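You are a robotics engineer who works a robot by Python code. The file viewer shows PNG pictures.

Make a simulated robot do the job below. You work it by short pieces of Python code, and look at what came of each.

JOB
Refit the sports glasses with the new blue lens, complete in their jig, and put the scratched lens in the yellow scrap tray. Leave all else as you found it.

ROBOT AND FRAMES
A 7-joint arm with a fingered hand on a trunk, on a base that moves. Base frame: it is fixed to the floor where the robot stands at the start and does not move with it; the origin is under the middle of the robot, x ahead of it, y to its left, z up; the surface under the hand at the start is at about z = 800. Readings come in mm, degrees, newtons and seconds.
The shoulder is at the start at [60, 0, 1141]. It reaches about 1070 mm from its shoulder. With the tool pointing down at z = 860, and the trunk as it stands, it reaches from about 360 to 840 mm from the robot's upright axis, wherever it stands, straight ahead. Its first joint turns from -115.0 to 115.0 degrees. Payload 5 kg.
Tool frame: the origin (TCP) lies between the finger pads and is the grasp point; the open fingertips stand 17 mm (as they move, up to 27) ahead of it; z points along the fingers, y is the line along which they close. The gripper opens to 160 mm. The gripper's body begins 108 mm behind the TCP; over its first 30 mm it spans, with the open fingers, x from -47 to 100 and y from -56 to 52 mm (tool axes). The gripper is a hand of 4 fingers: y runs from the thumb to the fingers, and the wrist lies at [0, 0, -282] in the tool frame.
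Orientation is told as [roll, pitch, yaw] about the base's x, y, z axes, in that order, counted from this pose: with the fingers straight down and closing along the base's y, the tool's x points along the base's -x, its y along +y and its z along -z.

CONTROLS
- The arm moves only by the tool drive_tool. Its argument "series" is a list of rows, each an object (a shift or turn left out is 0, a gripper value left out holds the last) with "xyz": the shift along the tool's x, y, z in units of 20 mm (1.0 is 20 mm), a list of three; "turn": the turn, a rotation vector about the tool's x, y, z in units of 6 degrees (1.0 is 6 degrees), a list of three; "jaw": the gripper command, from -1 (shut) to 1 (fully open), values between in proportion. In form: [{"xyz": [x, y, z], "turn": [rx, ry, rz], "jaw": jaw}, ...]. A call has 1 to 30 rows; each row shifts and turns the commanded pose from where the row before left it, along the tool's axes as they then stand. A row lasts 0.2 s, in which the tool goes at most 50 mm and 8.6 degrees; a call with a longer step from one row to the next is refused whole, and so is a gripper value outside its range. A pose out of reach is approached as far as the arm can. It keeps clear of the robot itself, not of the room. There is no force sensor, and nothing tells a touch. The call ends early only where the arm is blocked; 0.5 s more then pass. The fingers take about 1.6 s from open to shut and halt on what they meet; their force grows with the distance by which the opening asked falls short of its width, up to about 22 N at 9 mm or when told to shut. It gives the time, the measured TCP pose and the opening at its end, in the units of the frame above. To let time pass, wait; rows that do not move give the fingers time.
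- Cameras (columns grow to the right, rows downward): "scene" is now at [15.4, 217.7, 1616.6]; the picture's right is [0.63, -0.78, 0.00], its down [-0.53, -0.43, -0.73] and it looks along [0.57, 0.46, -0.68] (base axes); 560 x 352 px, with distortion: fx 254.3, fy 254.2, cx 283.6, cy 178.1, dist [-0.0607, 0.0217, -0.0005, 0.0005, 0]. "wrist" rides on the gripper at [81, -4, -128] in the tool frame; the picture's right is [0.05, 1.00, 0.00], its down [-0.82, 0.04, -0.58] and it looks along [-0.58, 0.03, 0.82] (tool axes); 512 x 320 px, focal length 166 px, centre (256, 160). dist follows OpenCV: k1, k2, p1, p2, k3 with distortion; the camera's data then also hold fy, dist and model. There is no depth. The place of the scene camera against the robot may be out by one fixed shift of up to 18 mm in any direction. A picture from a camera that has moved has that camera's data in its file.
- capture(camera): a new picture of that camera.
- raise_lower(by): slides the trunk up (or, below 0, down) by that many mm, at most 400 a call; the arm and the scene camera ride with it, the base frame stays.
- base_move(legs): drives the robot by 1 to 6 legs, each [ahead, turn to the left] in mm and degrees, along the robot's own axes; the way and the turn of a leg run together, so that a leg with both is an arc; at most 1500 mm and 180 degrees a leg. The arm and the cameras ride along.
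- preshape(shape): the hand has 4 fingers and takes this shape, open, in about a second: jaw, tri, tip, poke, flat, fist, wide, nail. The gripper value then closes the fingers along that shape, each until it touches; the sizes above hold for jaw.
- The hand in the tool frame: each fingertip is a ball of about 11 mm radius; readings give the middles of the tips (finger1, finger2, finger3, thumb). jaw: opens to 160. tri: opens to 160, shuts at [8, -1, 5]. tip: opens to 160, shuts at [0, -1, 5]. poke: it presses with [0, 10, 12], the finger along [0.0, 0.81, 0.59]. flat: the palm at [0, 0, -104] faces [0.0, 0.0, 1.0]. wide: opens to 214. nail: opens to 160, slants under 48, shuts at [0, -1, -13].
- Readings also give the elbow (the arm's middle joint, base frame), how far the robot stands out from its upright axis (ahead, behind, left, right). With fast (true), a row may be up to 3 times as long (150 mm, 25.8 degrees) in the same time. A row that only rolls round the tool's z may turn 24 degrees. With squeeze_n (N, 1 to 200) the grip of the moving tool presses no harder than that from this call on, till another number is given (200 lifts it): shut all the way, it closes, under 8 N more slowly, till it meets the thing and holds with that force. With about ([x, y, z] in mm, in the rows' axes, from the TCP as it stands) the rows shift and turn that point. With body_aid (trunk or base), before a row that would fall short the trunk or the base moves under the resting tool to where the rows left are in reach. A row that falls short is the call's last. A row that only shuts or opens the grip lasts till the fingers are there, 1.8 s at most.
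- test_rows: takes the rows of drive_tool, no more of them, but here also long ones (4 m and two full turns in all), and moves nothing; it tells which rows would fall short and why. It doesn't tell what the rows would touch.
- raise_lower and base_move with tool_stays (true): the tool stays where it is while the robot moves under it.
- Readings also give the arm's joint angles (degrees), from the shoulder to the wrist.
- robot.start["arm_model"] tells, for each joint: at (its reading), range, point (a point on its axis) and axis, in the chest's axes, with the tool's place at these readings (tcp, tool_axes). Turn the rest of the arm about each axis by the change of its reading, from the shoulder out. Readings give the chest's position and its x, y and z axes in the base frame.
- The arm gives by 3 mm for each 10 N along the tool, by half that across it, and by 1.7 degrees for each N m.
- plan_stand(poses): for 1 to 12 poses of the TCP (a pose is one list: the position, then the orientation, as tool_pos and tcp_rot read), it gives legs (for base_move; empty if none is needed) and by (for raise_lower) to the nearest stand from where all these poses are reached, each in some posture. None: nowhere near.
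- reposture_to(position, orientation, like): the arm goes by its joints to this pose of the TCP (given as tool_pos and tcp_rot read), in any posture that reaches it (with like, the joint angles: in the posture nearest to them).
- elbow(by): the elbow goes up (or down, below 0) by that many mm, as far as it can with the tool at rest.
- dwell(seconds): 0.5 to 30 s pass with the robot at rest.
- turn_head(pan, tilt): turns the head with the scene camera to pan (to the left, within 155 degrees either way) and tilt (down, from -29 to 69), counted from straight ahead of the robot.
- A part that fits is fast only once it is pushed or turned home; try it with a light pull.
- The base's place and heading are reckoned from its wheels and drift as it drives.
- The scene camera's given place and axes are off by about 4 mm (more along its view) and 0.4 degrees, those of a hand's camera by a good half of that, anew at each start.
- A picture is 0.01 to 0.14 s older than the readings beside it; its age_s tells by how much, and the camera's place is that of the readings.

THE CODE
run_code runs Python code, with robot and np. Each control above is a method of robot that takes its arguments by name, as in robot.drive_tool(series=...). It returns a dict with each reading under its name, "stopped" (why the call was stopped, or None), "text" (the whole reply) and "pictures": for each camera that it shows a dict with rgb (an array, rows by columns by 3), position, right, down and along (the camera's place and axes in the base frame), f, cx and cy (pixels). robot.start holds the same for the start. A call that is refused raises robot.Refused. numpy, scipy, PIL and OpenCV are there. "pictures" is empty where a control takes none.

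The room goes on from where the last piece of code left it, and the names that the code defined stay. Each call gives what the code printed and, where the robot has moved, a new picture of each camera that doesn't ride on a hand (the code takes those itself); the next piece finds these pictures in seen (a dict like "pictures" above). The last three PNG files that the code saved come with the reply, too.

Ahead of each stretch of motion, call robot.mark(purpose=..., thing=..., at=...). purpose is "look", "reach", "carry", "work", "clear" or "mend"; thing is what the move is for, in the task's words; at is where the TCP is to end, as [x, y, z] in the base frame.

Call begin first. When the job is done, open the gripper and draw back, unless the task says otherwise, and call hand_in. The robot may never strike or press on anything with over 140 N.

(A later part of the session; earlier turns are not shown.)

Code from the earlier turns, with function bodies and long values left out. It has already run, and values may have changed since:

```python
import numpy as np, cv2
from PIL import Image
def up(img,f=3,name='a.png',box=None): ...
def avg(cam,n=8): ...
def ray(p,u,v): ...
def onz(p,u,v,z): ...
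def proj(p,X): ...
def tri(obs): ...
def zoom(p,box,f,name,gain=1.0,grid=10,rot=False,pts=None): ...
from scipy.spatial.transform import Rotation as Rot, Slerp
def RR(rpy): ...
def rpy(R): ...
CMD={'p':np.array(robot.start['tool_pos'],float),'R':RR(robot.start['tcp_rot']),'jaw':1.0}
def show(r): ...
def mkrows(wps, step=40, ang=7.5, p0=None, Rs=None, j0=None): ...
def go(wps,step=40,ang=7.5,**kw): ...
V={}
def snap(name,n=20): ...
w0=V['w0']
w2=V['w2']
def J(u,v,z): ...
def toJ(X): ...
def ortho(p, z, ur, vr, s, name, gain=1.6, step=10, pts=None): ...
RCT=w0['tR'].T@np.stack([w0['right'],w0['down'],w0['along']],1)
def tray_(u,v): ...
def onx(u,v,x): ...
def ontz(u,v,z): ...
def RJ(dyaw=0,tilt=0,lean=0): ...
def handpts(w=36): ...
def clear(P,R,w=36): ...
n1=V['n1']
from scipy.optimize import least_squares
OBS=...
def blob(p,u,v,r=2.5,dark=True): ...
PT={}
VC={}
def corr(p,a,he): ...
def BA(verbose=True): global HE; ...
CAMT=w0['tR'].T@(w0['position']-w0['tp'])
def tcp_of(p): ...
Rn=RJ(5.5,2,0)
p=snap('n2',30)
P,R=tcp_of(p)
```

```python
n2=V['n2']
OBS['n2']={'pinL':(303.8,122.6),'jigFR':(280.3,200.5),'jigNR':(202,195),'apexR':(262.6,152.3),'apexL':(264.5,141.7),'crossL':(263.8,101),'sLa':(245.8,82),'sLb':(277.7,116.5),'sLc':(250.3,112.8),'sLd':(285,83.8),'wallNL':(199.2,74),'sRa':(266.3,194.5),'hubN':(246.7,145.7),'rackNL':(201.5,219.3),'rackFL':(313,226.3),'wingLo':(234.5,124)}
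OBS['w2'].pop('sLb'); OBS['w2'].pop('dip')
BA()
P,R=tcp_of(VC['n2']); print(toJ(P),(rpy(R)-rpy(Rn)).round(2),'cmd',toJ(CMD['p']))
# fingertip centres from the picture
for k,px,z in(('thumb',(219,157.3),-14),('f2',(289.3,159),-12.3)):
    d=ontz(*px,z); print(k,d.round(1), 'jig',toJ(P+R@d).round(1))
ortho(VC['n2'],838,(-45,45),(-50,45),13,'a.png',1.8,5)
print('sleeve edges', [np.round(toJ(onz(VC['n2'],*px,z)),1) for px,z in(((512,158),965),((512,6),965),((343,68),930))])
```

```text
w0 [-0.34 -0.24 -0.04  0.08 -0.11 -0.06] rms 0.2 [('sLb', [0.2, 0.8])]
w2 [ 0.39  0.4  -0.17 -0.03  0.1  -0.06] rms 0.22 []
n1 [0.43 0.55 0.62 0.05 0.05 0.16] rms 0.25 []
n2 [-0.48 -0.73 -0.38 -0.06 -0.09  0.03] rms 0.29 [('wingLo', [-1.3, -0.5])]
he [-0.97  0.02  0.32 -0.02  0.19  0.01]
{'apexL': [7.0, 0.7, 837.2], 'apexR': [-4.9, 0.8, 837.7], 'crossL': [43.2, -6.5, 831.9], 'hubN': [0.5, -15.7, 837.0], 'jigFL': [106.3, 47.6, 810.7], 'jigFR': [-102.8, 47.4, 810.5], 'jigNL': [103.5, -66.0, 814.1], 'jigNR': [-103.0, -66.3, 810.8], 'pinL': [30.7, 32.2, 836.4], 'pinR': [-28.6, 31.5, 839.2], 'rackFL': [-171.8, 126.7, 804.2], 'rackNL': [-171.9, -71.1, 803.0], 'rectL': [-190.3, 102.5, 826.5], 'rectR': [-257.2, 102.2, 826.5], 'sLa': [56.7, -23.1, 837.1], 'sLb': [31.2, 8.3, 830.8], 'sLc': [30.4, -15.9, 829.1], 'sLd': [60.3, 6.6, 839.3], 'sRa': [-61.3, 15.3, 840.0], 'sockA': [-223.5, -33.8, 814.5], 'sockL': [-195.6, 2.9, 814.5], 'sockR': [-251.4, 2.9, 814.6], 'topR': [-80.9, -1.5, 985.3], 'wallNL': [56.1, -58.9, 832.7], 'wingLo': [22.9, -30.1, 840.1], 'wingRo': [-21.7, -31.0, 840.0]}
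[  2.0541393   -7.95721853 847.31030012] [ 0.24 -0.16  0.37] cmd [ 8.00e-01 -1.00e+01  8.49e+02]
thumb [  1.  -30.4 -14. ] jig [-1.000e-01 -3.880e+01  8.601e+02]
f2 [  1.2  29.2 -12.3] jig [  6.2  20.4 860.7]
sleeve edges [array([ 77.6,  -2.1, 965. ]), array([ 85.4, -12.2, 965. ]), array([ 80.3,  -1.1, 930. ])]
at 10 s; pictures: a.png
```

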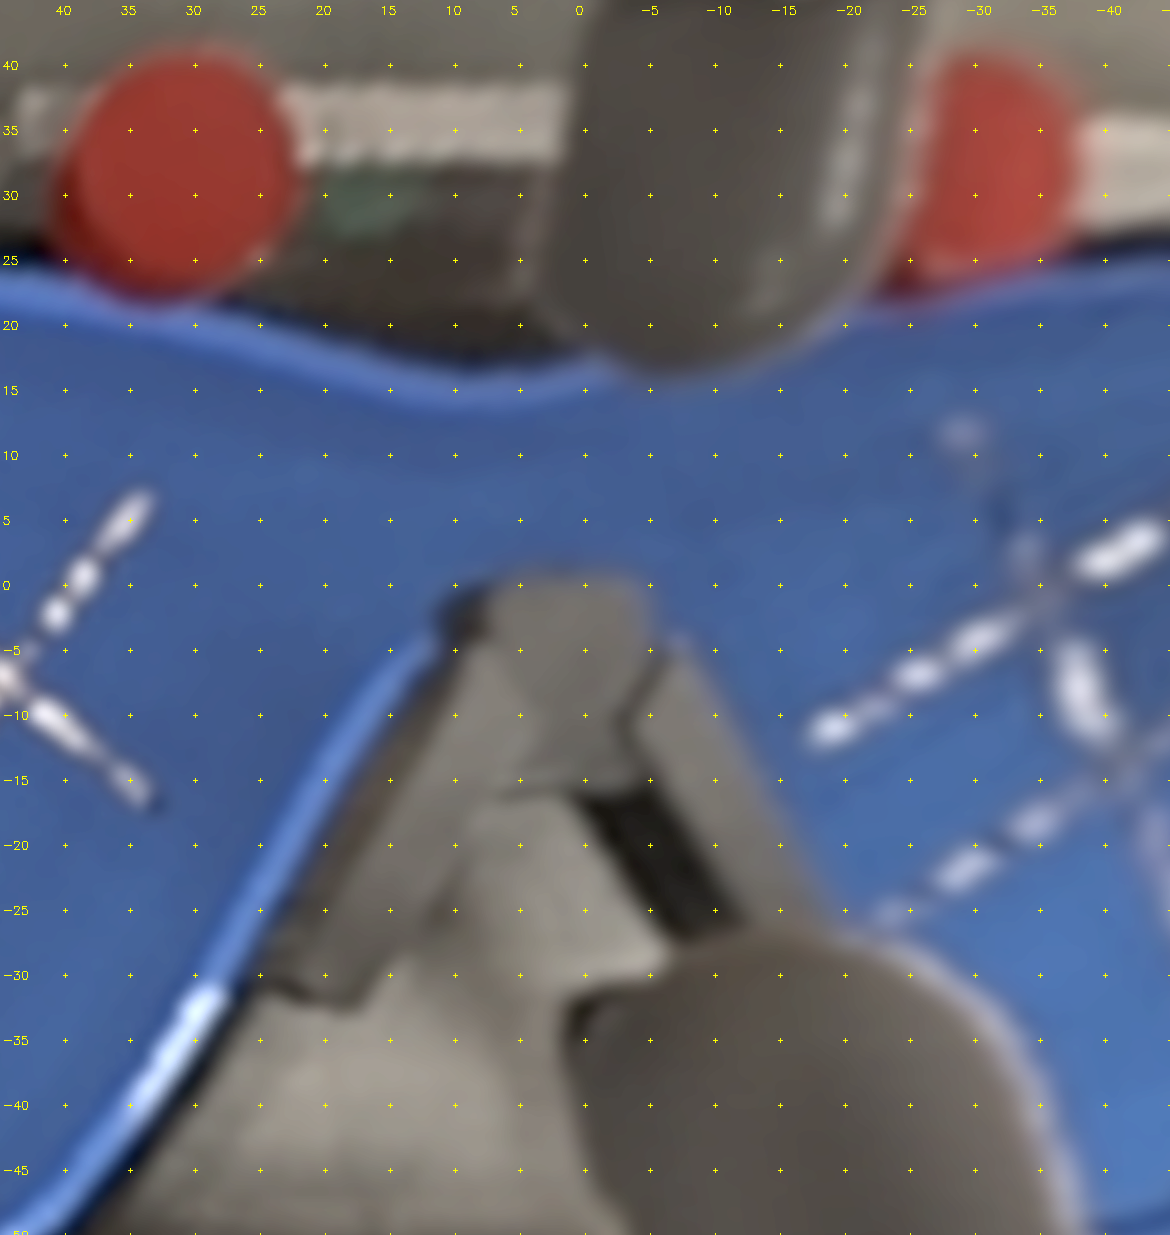

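```python
r=go([(J(0.6,-11.5,836),None,None),(J(0.6,-11.5,828),None,None,4)],step=7)
p=snap('n3',12)
def jaw(j,**kw):
    r=robot.drive_tool(series=[{'jaw':j}],**kw); CMD['jaw']=j; show(r); return r
zoom(p,(180,105,330,230),10,'a.png',1.7,grid=5)
P,R=tcp_of(p); print(toJ(P),(rpy(R)-rpy(Rn)).round(2))
```

```text
t 11.4 pos [415.6, 341.9, 829.0] rot [2.1, -0.2, -72.4] w 35.5 stop None | cmd [415.7 341.3 828. ] [  2.    0.  -72.5]
  tips [[30.7, 125.5, -14.8], [-0.2, 28.1, -12.1], [-29.4, 124.7, -14.8], [0.1, -31.1, -14.0]] q [-37.5, 35.7, 8.2, 115.2, -20.8, 32.6, 29.0] chest [0.7, -0.7, 1141.4]
std 3.954379524044401
n3 cam [382.8 417.2 955.5] in tool [  81.3   -3.8 -127. ]
[  1.63612636 -11.65485957 827.28366188] [ 0.09 -0.15  0.16]
at 11 s; pictures: scene, a.png
```

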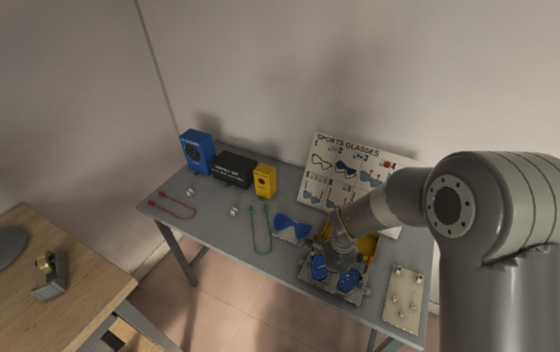

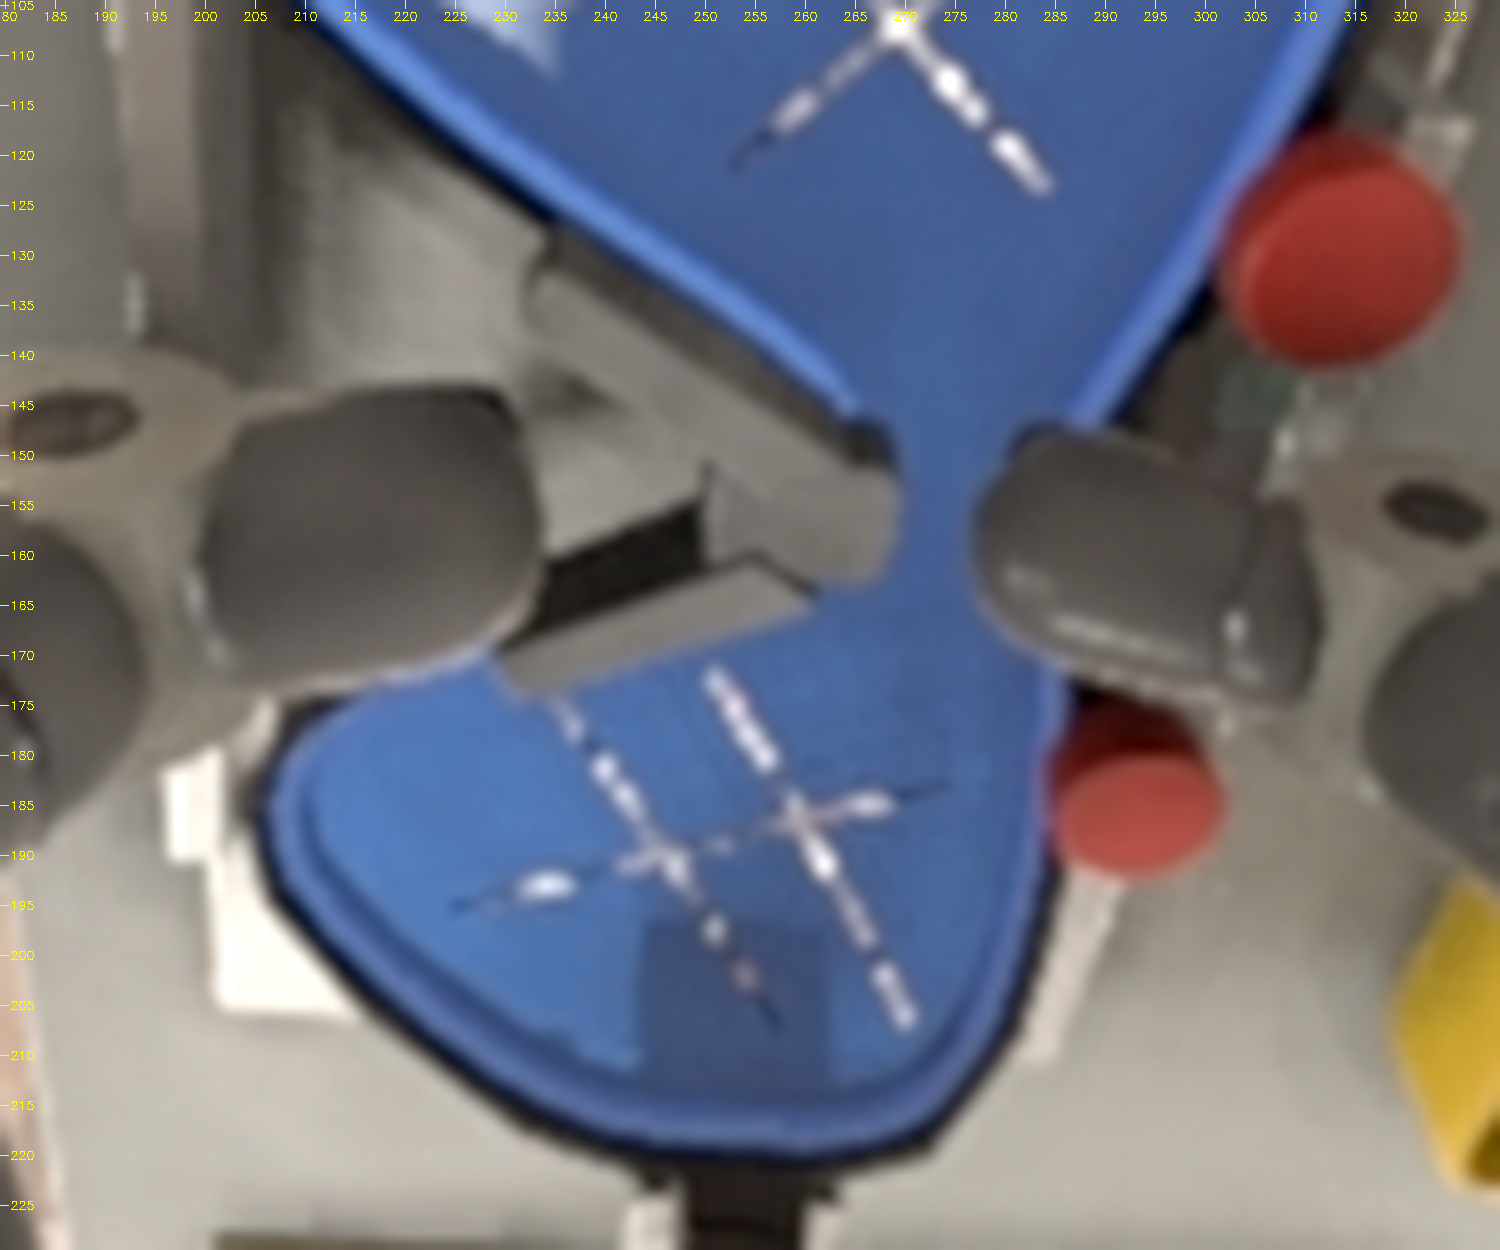

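```python
r=jaw(-1,squeeze_n=15)
p=snap('n4',12)
zoom(p,(180,105,330,230),10,'a.png',1.7,grid=5)
P,R=tcp_of(p); print(toJ(P),(rpy(R)-rpy(Rn)).round(2))
```

```text
t 12.9 pos [415.3, 342.0, 829.3] rot [2.2, -0.1, -72.4] w 17.7 stop None | cmd [415.7 341.3 828. ] [  2.    0.  -72.5]
  tips [[30.7, 125.5, -14.8], [-0.3, 22.1, -10.7], [-29.4, 124.7, -14.8], [-0.1, -18.1, -12.9]] q [-37.5, 35.6, 8.2, 115.2, -20.8, 32.6, 29.1] chest [0.7, -0.9, 1141.4]
std 3.082142121171533
n4 cam [382.4 417.2 955.8] in tool [  81.4   -3.8 -126.9]
[  1.78603714 -11.98284507 827.55536199] [ 0.13 -0.13  0.15]
at 13 s; pictures: scene, a.png
```

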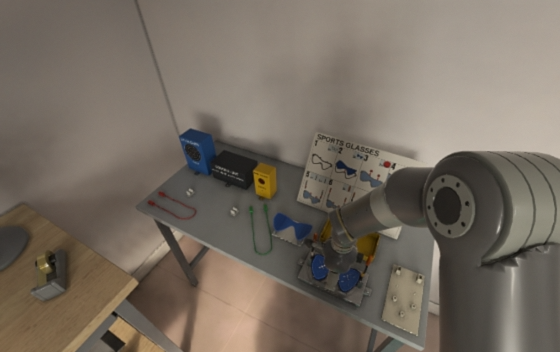

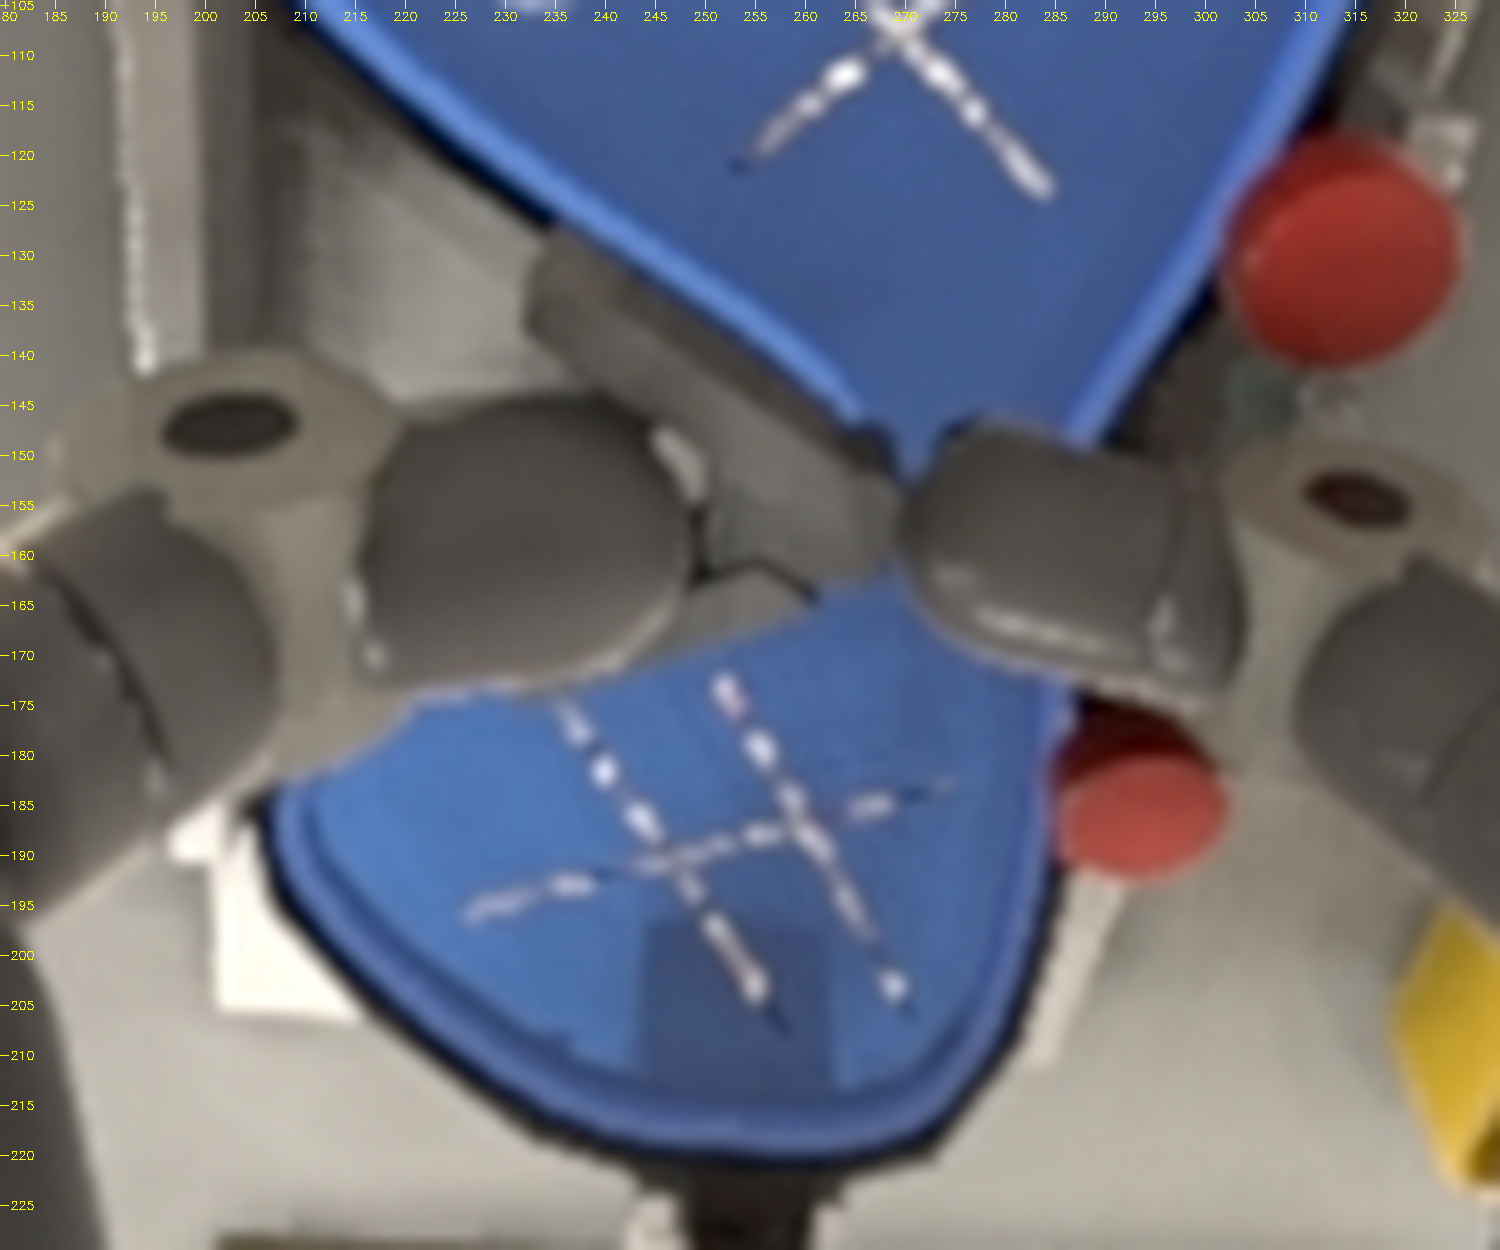

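```python
robot.mark(purpose='work',thing='nose piece',at=J(0.6,-9.5,850).round().tolist())
r=go([(J(0.6,-9.5,828.5),None,None),(J(0.6,-9.5,840),None,None,3),(J(0.6,-9.5,852),None,None,6)])
p=snap('n5',20)
zoom(p,(180,105,330,230),10,'a.png',1.7,grid=5)
P,R=tcp_of(p); print(toJ(P),(rpy(R)-rpy(Rn)).round(2))
```

```text
t 14.7 pos [418.1, 340.7, 852.0] rot [2.2, -0.1, -72.4] w 14.1 stop None | cmd [417.7 341.7 852. ] [  2.    0.  -72.5]
  tips [[30.6, 100.4, 3.3], [0.6, 20.1, -12.1], [-30.0, 100.5, 3.1], [0.2, -15.3, -14.0]] q [-36.7, 33.0, 8.9, 115.2, -20.8, 35.6, 27.2] chest [0.7, -0.9, 1141.4]
std 2.794128587056169
n5 cam [383.5 416.4 978.6] in tool [  82.4   -5.2 -127. ]
[  1.05986253 -10.84991465 850.20074197] [ 0.19 -0.02  0.24]
at 15 s; pictures: scene, a.png
```

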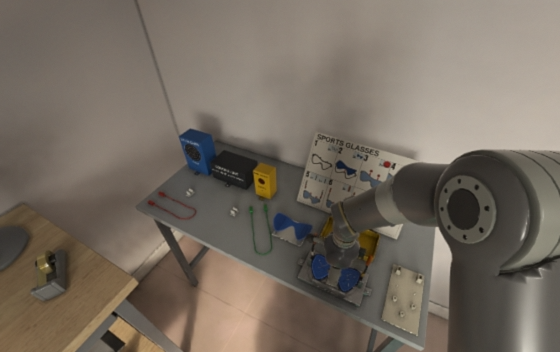

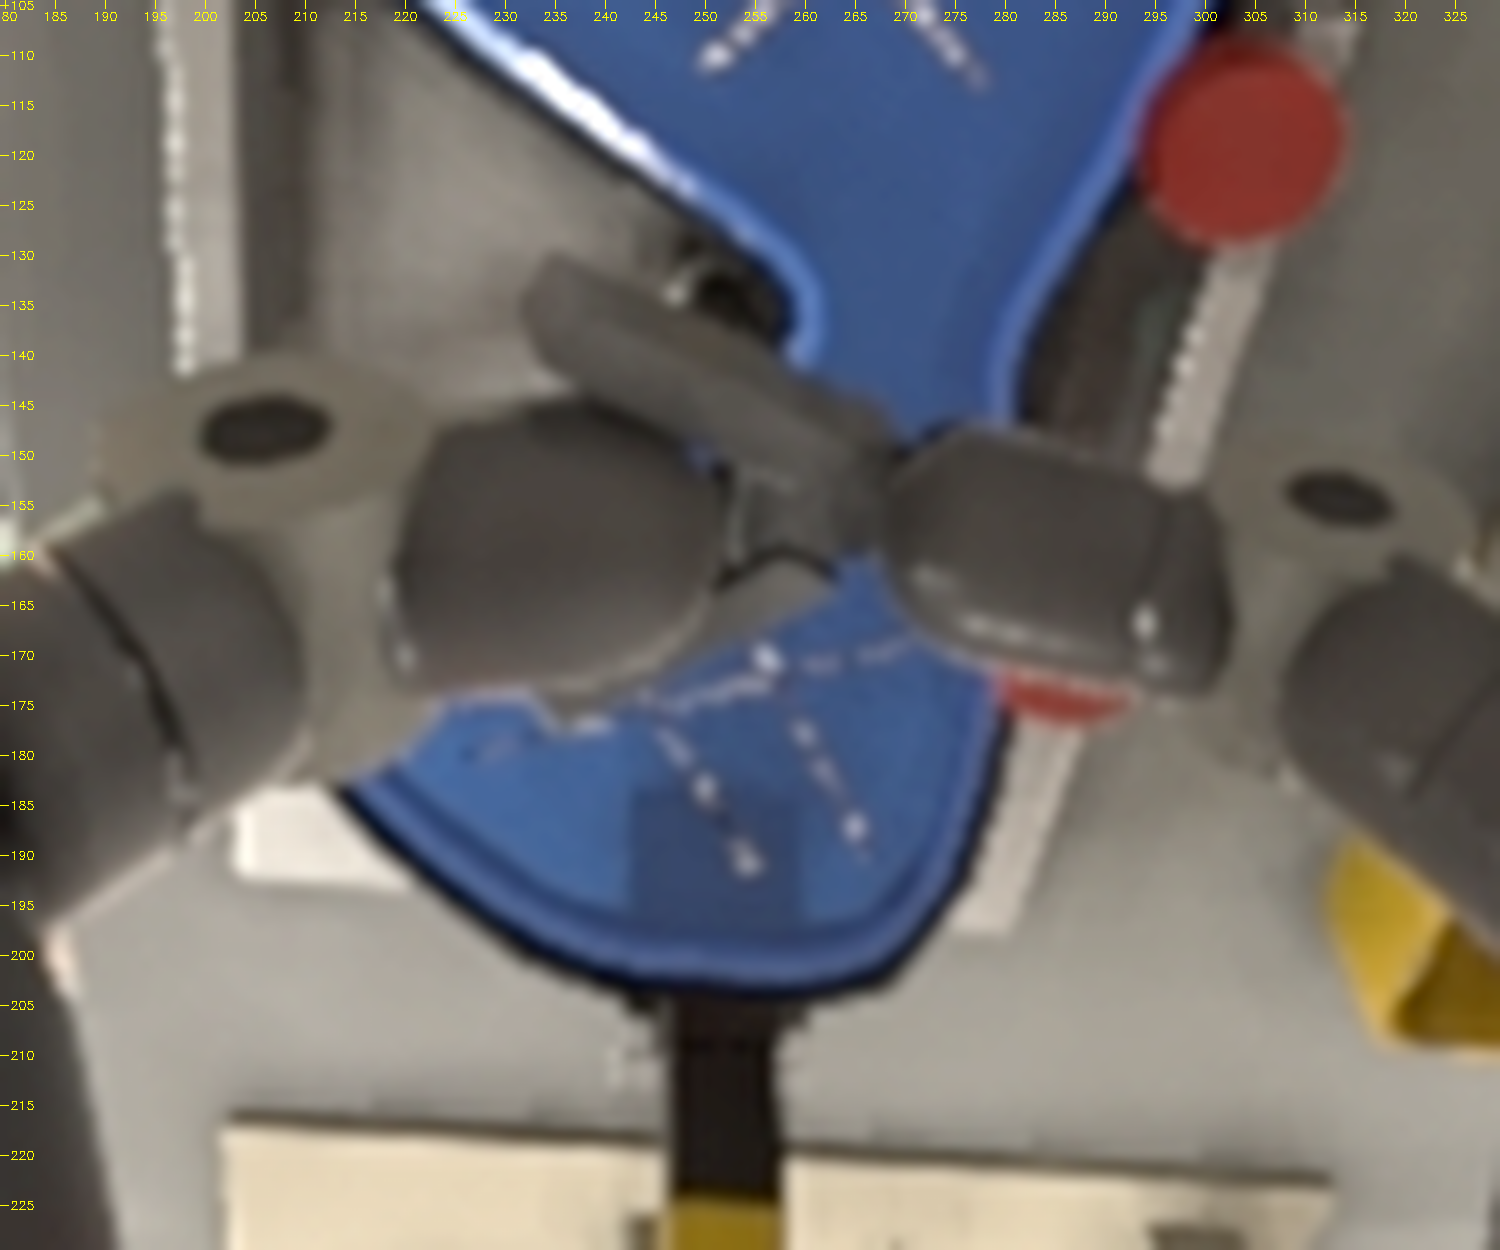

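```python
n5=V['n5']=snap('n5',60)
zoom(n5,(0,0,512,320),3,'a.png',1.4,grid=20)
def zoom2(p,box,f,name,lo,hi,grid=5,pts=None,lines=None):
    img=p['rgb'][box[1]:box[3],box[0]:box[2]].astype(np.float32)
    im=cv2.resize(img,None,fx=f,fy=f,interpolation=cv2.INTER_LANCZOS4)
    im=np.ascontiguousarray(np.clip((im-lo)/(hi-lo)*255,0,255).astype(np.uint8))
    T=lambda q:(int((q[0]-box[0]+.5)*f),int((q[1]-box[1]+.5)*f))
    for u in range(-(-box[0]//grid)*grid,box[2],grid):
        x=int((u-box[0]+.5)*f); cv2.putText(im,str(u),(x-12,14),0,.4,(255,255,0),1)
        for v in range(-(-box[1]//grid)*grid,box[3],grid): cv2.circle(im,T((u,v)),1,(255,255,0),-1)
    for v in range(-(-box[1]//grid)*grid,box[3],grid):
        y=int((v-box[1]+.5)*f); cv2.putText(im,str(v),(2,y+4),0,.4,(255,255,0),1)
    if pts is not None:
        for q in pts: cv2.drawMarker(im,T(q),(0,255,0),cv2.MARKER_CROSS,12,1)
    if lines is not None:
        for L in lines:
            for a,b in zip(L[:-1],L[1:]): cv2.line(im,T(a),T(b),(0,255,0),1,cv2.LINE_AA)
    if name: Image.fromarray(im).save(name)
    return im
zoom2(n5,(220,120,285,185),18,'b.png',0,90)
zoom2(V['n3'],(220,120,285,185),18,'c.png',0,110)
```

```text
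std 3.0543460564694036
n5 cam [383.5 416.4 978.6] in tool [  82.4   -5.2 -127. ]
at 15 s; pictures: a.png, b.png, c.png
```

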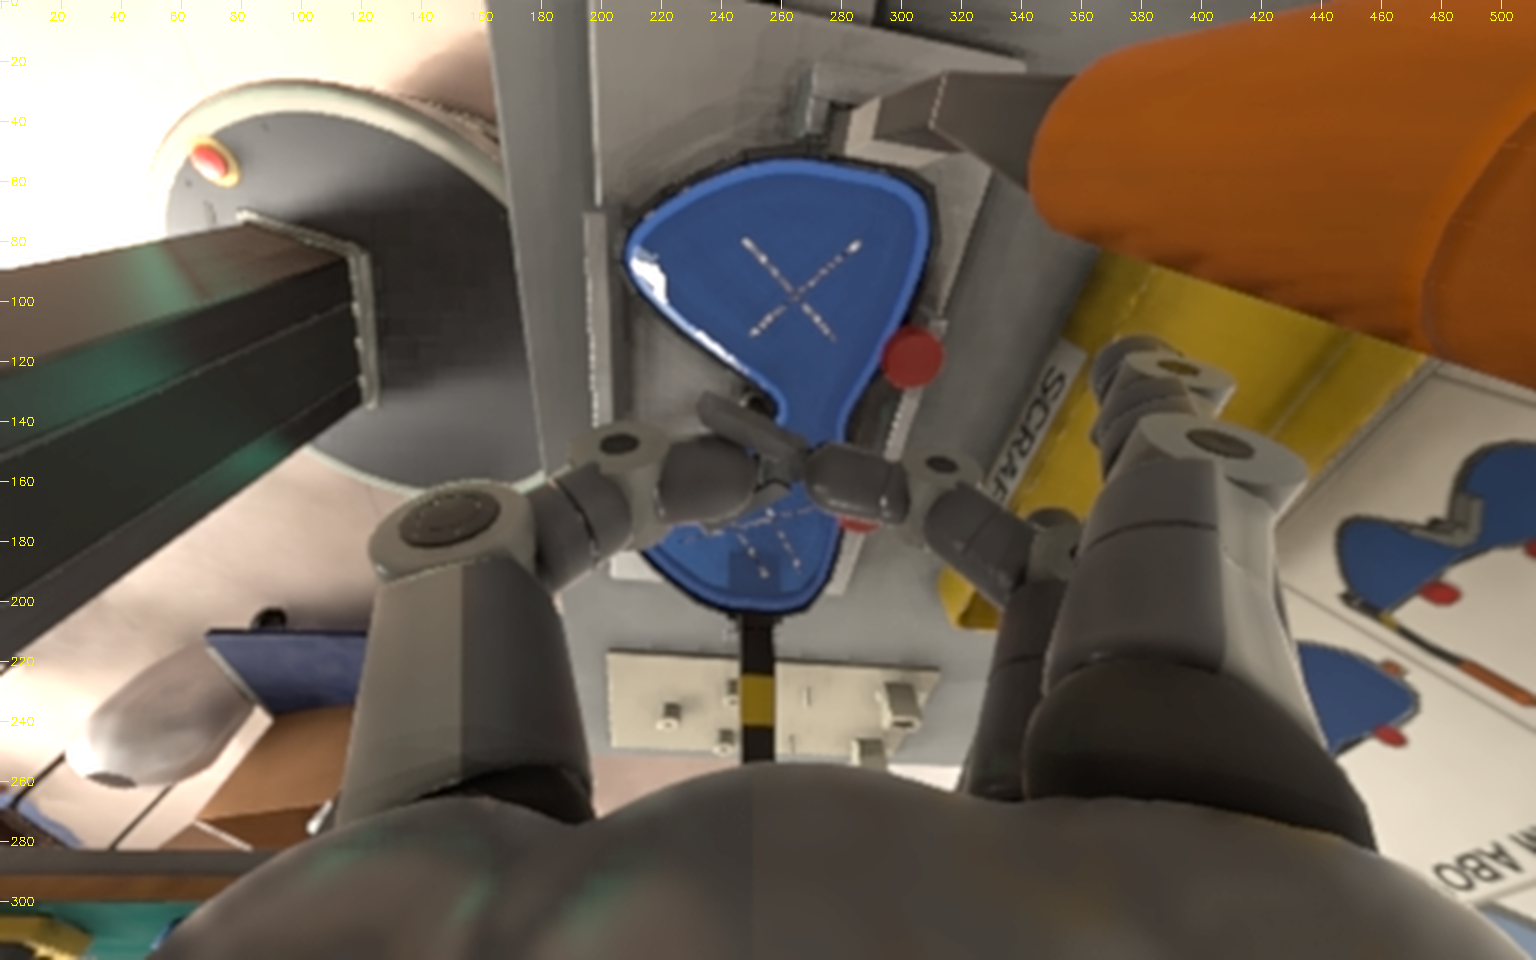

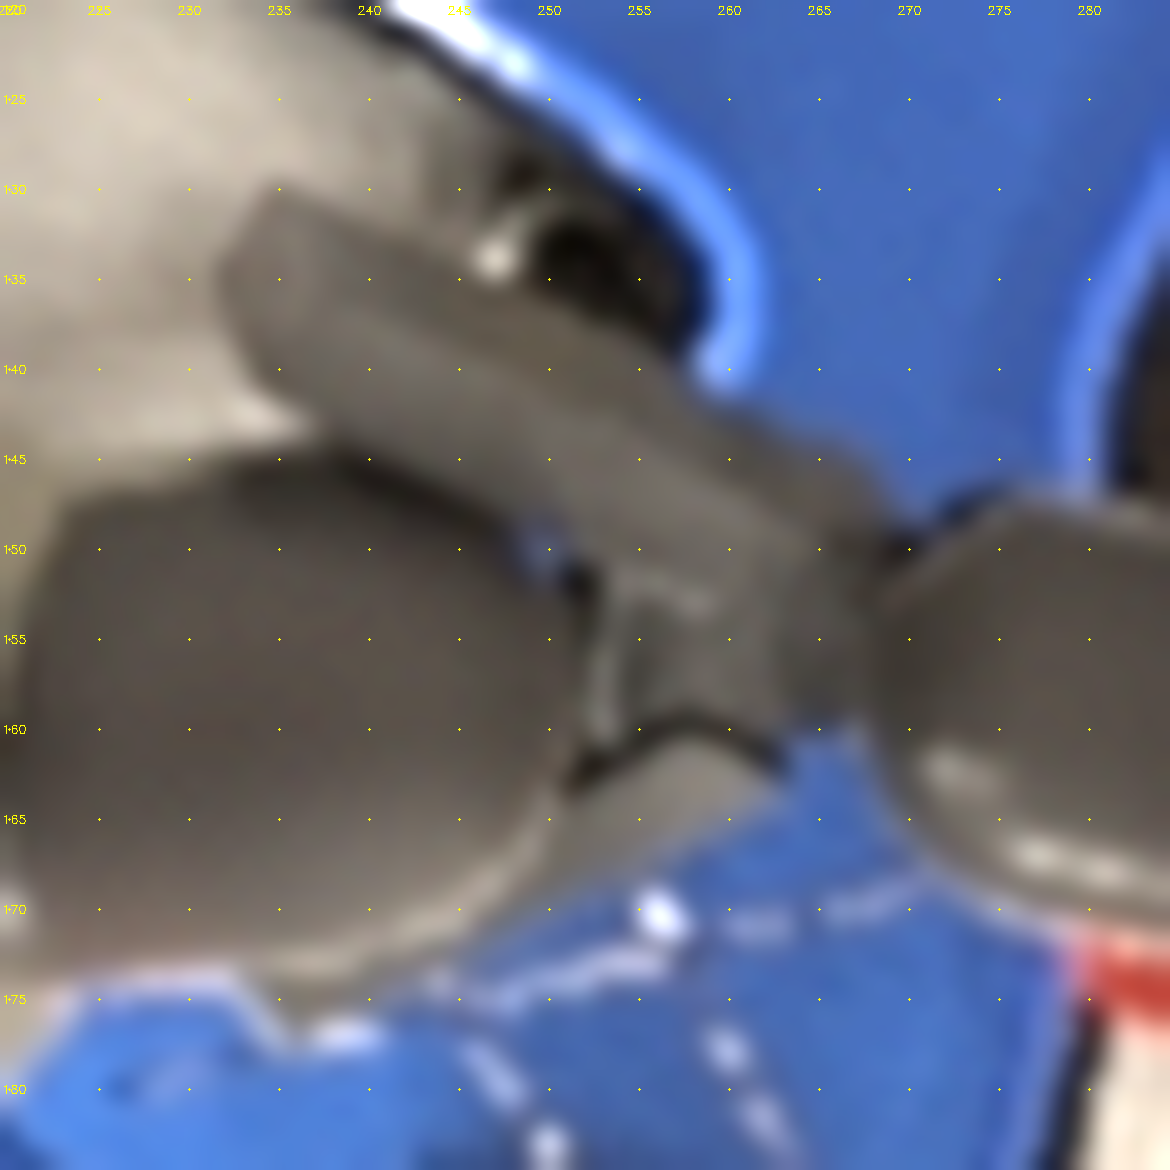

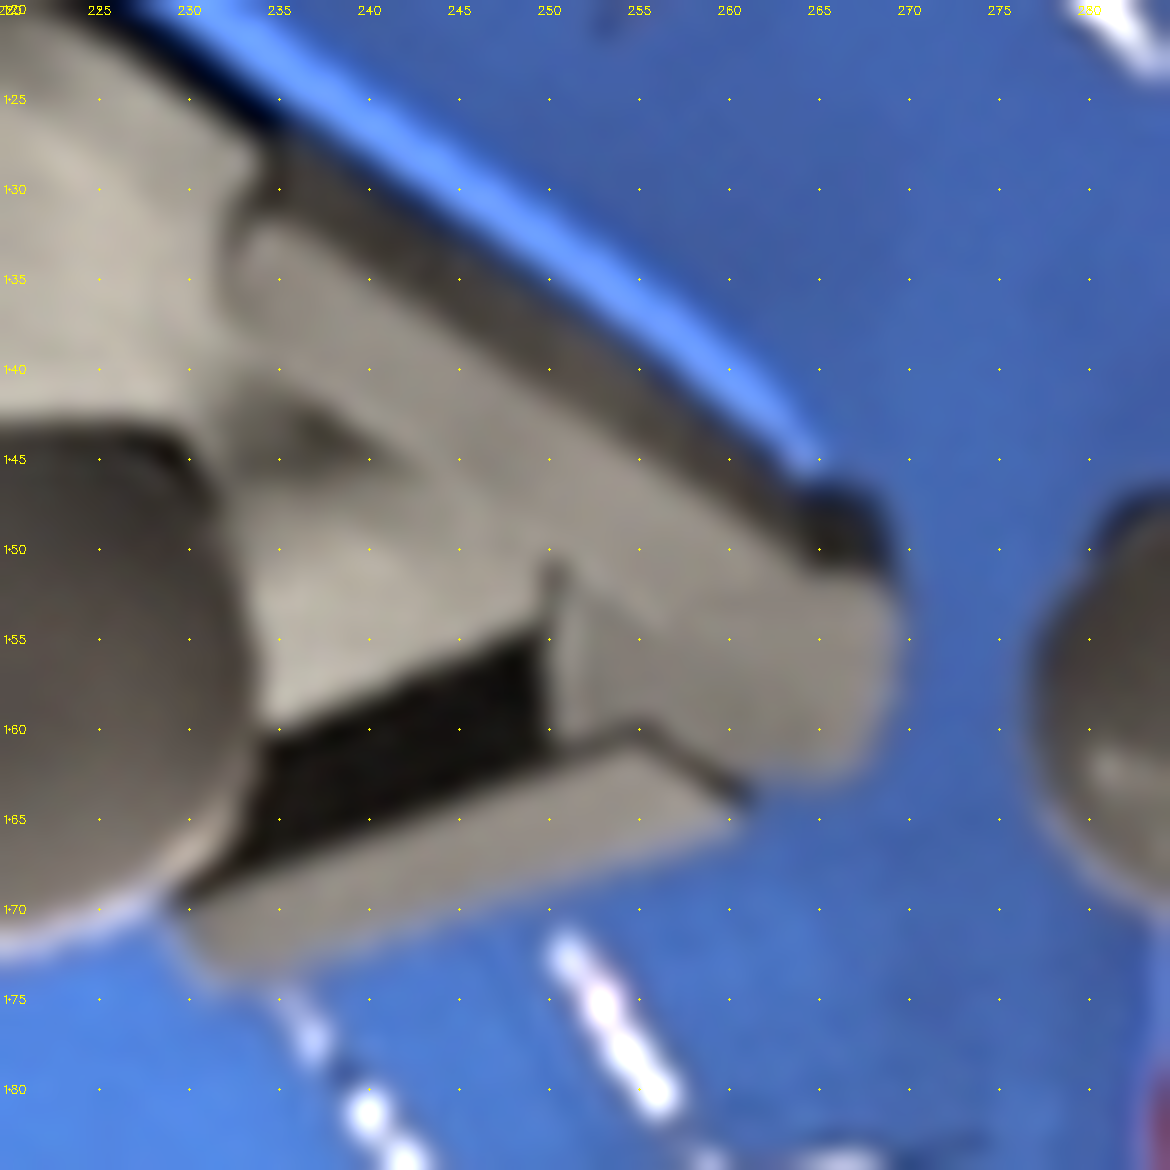

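```python
n3=V['n3']
OBS['n3']={'pinL':(314.5,131.3),'pinR':(293.6,186),'jigFR':(285,210.7),'jigNR':(201.3,205.5),'apexR':(267.5,163),'apexL':(269.7,151.5),'crossL':(269.3,107),'sLb':(284,123.5),'sLc':(253,121),'sRa':(270.7,207),'hubN':(250.2,156),'wingLo':(234,131.7),'wingRo':(232,174.7),'wingRi':(229,169.5),'rootRi':(254.7,160.8),'rootRo':(261.3,165.3),'wingLi':(232.5,138.3)}
OBS['n2'].update({'rootRi':(251.7,150.3),'rootRo':(257.5,154.2)}); OBS['n2'].pop('wingLo')
OBS['n1'].update({'rootRi':(247.7,128.3),'rootRo':(252.7,131.7),'wingRi':(229.7,137.2)})
OBS['w0'].update({'wingLi':(433.5,5.3),'wingRi':(404.3,11.8)})
OBS['n5']={'pinL':(303.6,119.3),'jigFR':(280.3,197.7),'jigNR':(203,192.3),'rackNL':(201.7,217.3),'rackFL':(312.8,223.3),'sRa':(266.3,191),'sLb':(278,113),'sLc':(249.8,111)}
BA()
for k in('wingLo','wingLi','wingRo','wingRi','rootRi','rootRo'): print(k,toJ(onz(VC['n3'],*OBS['n3'][k],839.7)).round(1))
for z in(824,826,828): print('boss',toJ(onz(VC['n5'],251.5,134.3,z)).round(1))
zoom(V['n4'],(0,0,512,320),2,'a.png',1.4,grid=20)
zoom2(n5,(240,118,275,145),30,'b.png',0,70)
```

```text
w0 [-0.29 -0.58  0.02  0.07 -0.1  -0.04] rms 0.29 [('sLb', [0.1, 0.9]), ('wingLi', [0.1, 0.9]), ('wingRo', [-0.1, 0.8])]
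w2 [ 0.24  0.64 -0.38 -0.01  0.12 -0.05] rms 0.25 []
n1 [ 0.05  0.39 -0.    0.05  0.1   0.21] rms 0.26 []
n2 [-0.75 -1.04 -0.66 -0.03  0.04  0.07] rms 0.21 []
n3 [-0.   -0.07  0.73  0.01  0.04 -0.1 ] rms 0.28 [('sLc', [0.7, -0.3]), ('wingRo', [-1.1, 0.3])]
n5 [ 0.75  0.56  0.3  -0.06 -0.23  0.02] rms 0.31 []
he [-0.58  0.11  0.18 -0.02  0.18 -0.02]
{'apexL': [7.4, 0.1, 836.5], 'apexR': [-4.5, 0.3, 837.1], 'crossL': [43.5, -7.0, 831.4], 'hubN': [0.9, -16.1, 836.7], 'jigFL': [106.9, 47.1, 809.8], 'jigFR': [-102.7, 47.1, 809.8], 'jigNL': [103.7, -66.6, 814.2], 'jigNR': [-102.6, -66.8, 810.5], 'pinL': [31.3, 31.4, 837.2], 'pinR': [-28.3, 31.2, 838.5], 'rackFL': [-171.8, 126.9, 802.9], 'rackNL': [-172.2, -71.8, 802.5], 'rectL': [-190.4, 102.5, 825.3], 'rectR': [-257.6, 102.4, 825.1], 'rootRi': [-3.6, -11.2, 836.8], 'rootRo': [-7.7, -4.6, 836.9], 'sLa': [56.9, -23.7, 836.6], 'sLb': [31.6, 7.9, 830.2], 'sLc': [30.2, -16.9, 829.0], 'sLd': [60.6, 6.0, 838.8], 'sRa': [-61.0, 14.7, 839.5], 'sockA': [-223.9, -34.3, 813.2], 'sockL': [-195.9, 2.5, 813.3], 'sockR': [-252.0, 2.6, 813.2], 'topR': [-80.6, -1.9, 984.9], 'wallNL': [56.4, -59.5, 832.9], 'wingLi': [18.0, -32.6, 839.9], 'wingLo': [23.4, -31.3, 838.8], 'wingRi': [-15.6, -33.2, 838.0], 'wingRo': [-21.0, -31.1, 838.6]}
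wingLo [ 23.7 -31.5 839.7]
wingLi [ 17.8 -32.2 839.7]
wingRo [-19.6 -30.1 839.7]
wingRi [-13.9 -33.1 839.7]
rootRi [ -1.6 -11.8 839.7]
rootRo [ -5.7  -5.2 839.7]
boss [  3.8 -12.1 824. ]
boss [  4.8 -12.3 826. ]
boss [  5.8 -12.5 828. ]
at 15 s; pictures: a.png, b.png
```

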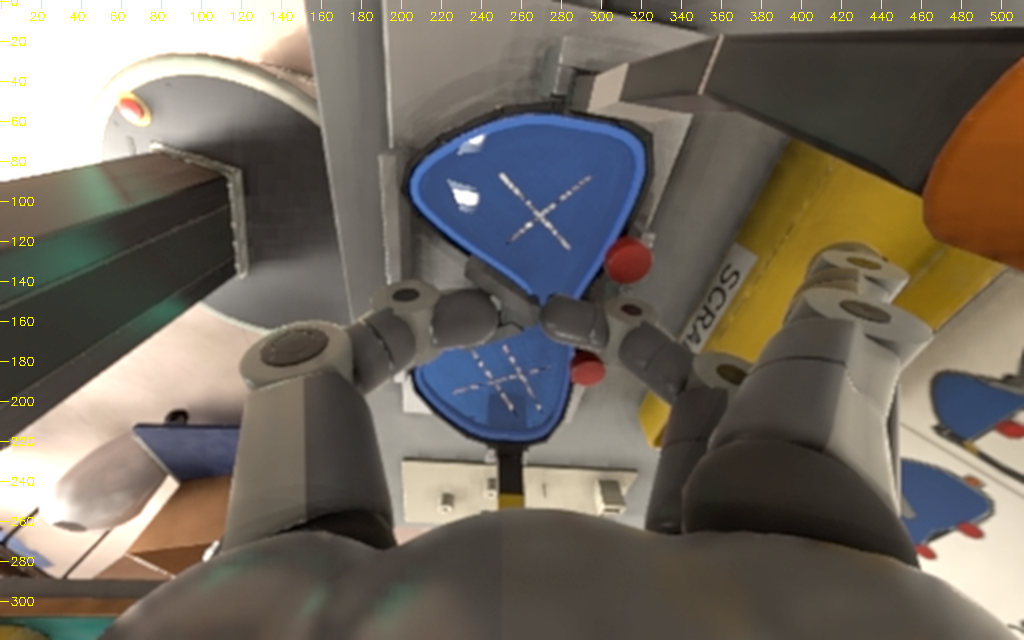

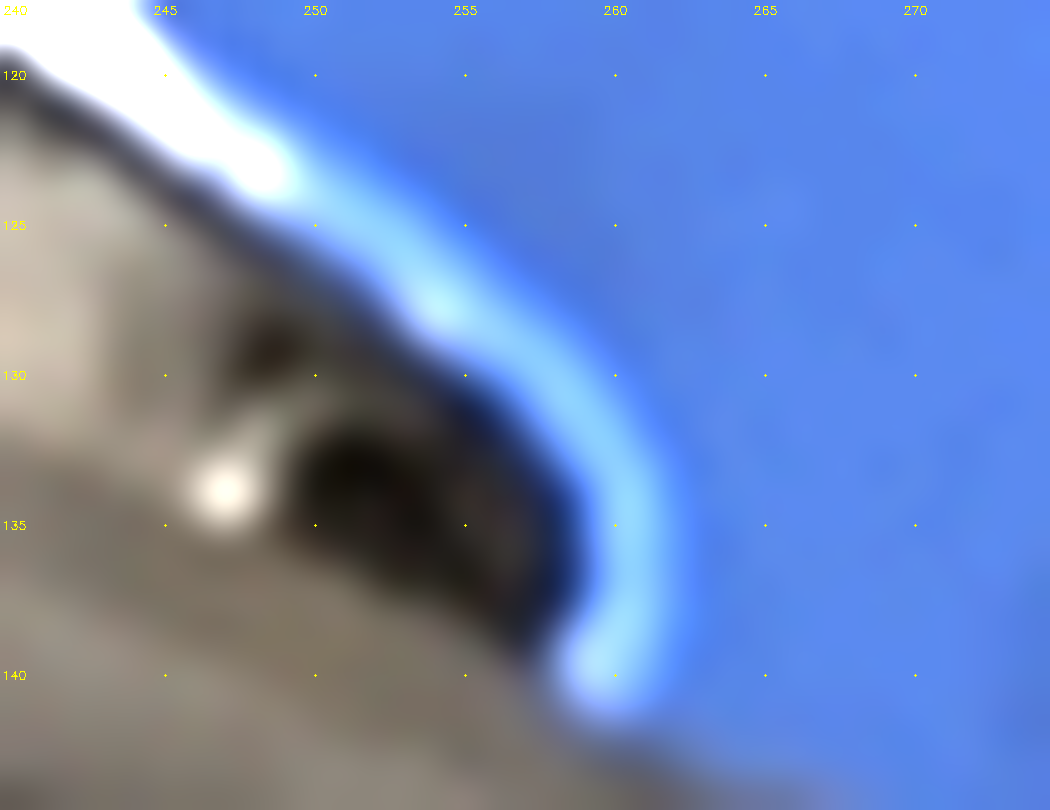

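```python
robot.mark(purpose='carry',thing='nose piece',at=J(-224,-34,822).round().tolist())
r=go([(J(0.6,-9.5,885),None,None)],step=12)
p=snap('n6',50)
zoom2(p,(200,70,310,190),10,'a.png',0,120)
zoom2(p,(235,100,275,135),30,'b.png',0,70)
zoom2(p,(220,120,285,185),18,'c.png',0,90)
```

```text
t 15.8 pos [416.9, 341.0, 885.9] rot [2.2, -0.1, -72.4] w 14.1 stop None | cmd [417.7 341.7 885. ] [  2.    0.  -72.5]
  tips [[30.6, 100.4, 3.3], [0.6, 20.1, -12.1], [-30.0, 100.5, 3.1], [0.2, -15.3, -14.0]] q [-35.9, 29.0, 9.9, 115.1, -20.7, 40.4, 24.7] chest [0.9, -0.8, 1141.4]
std 3.457626876923279
n6 cam [ 385.7  417.6 1013.6] in tool [  82.2   -1.7 -128. ]
at 16 s; pictures: scene, a.png, b.png, c.png
```

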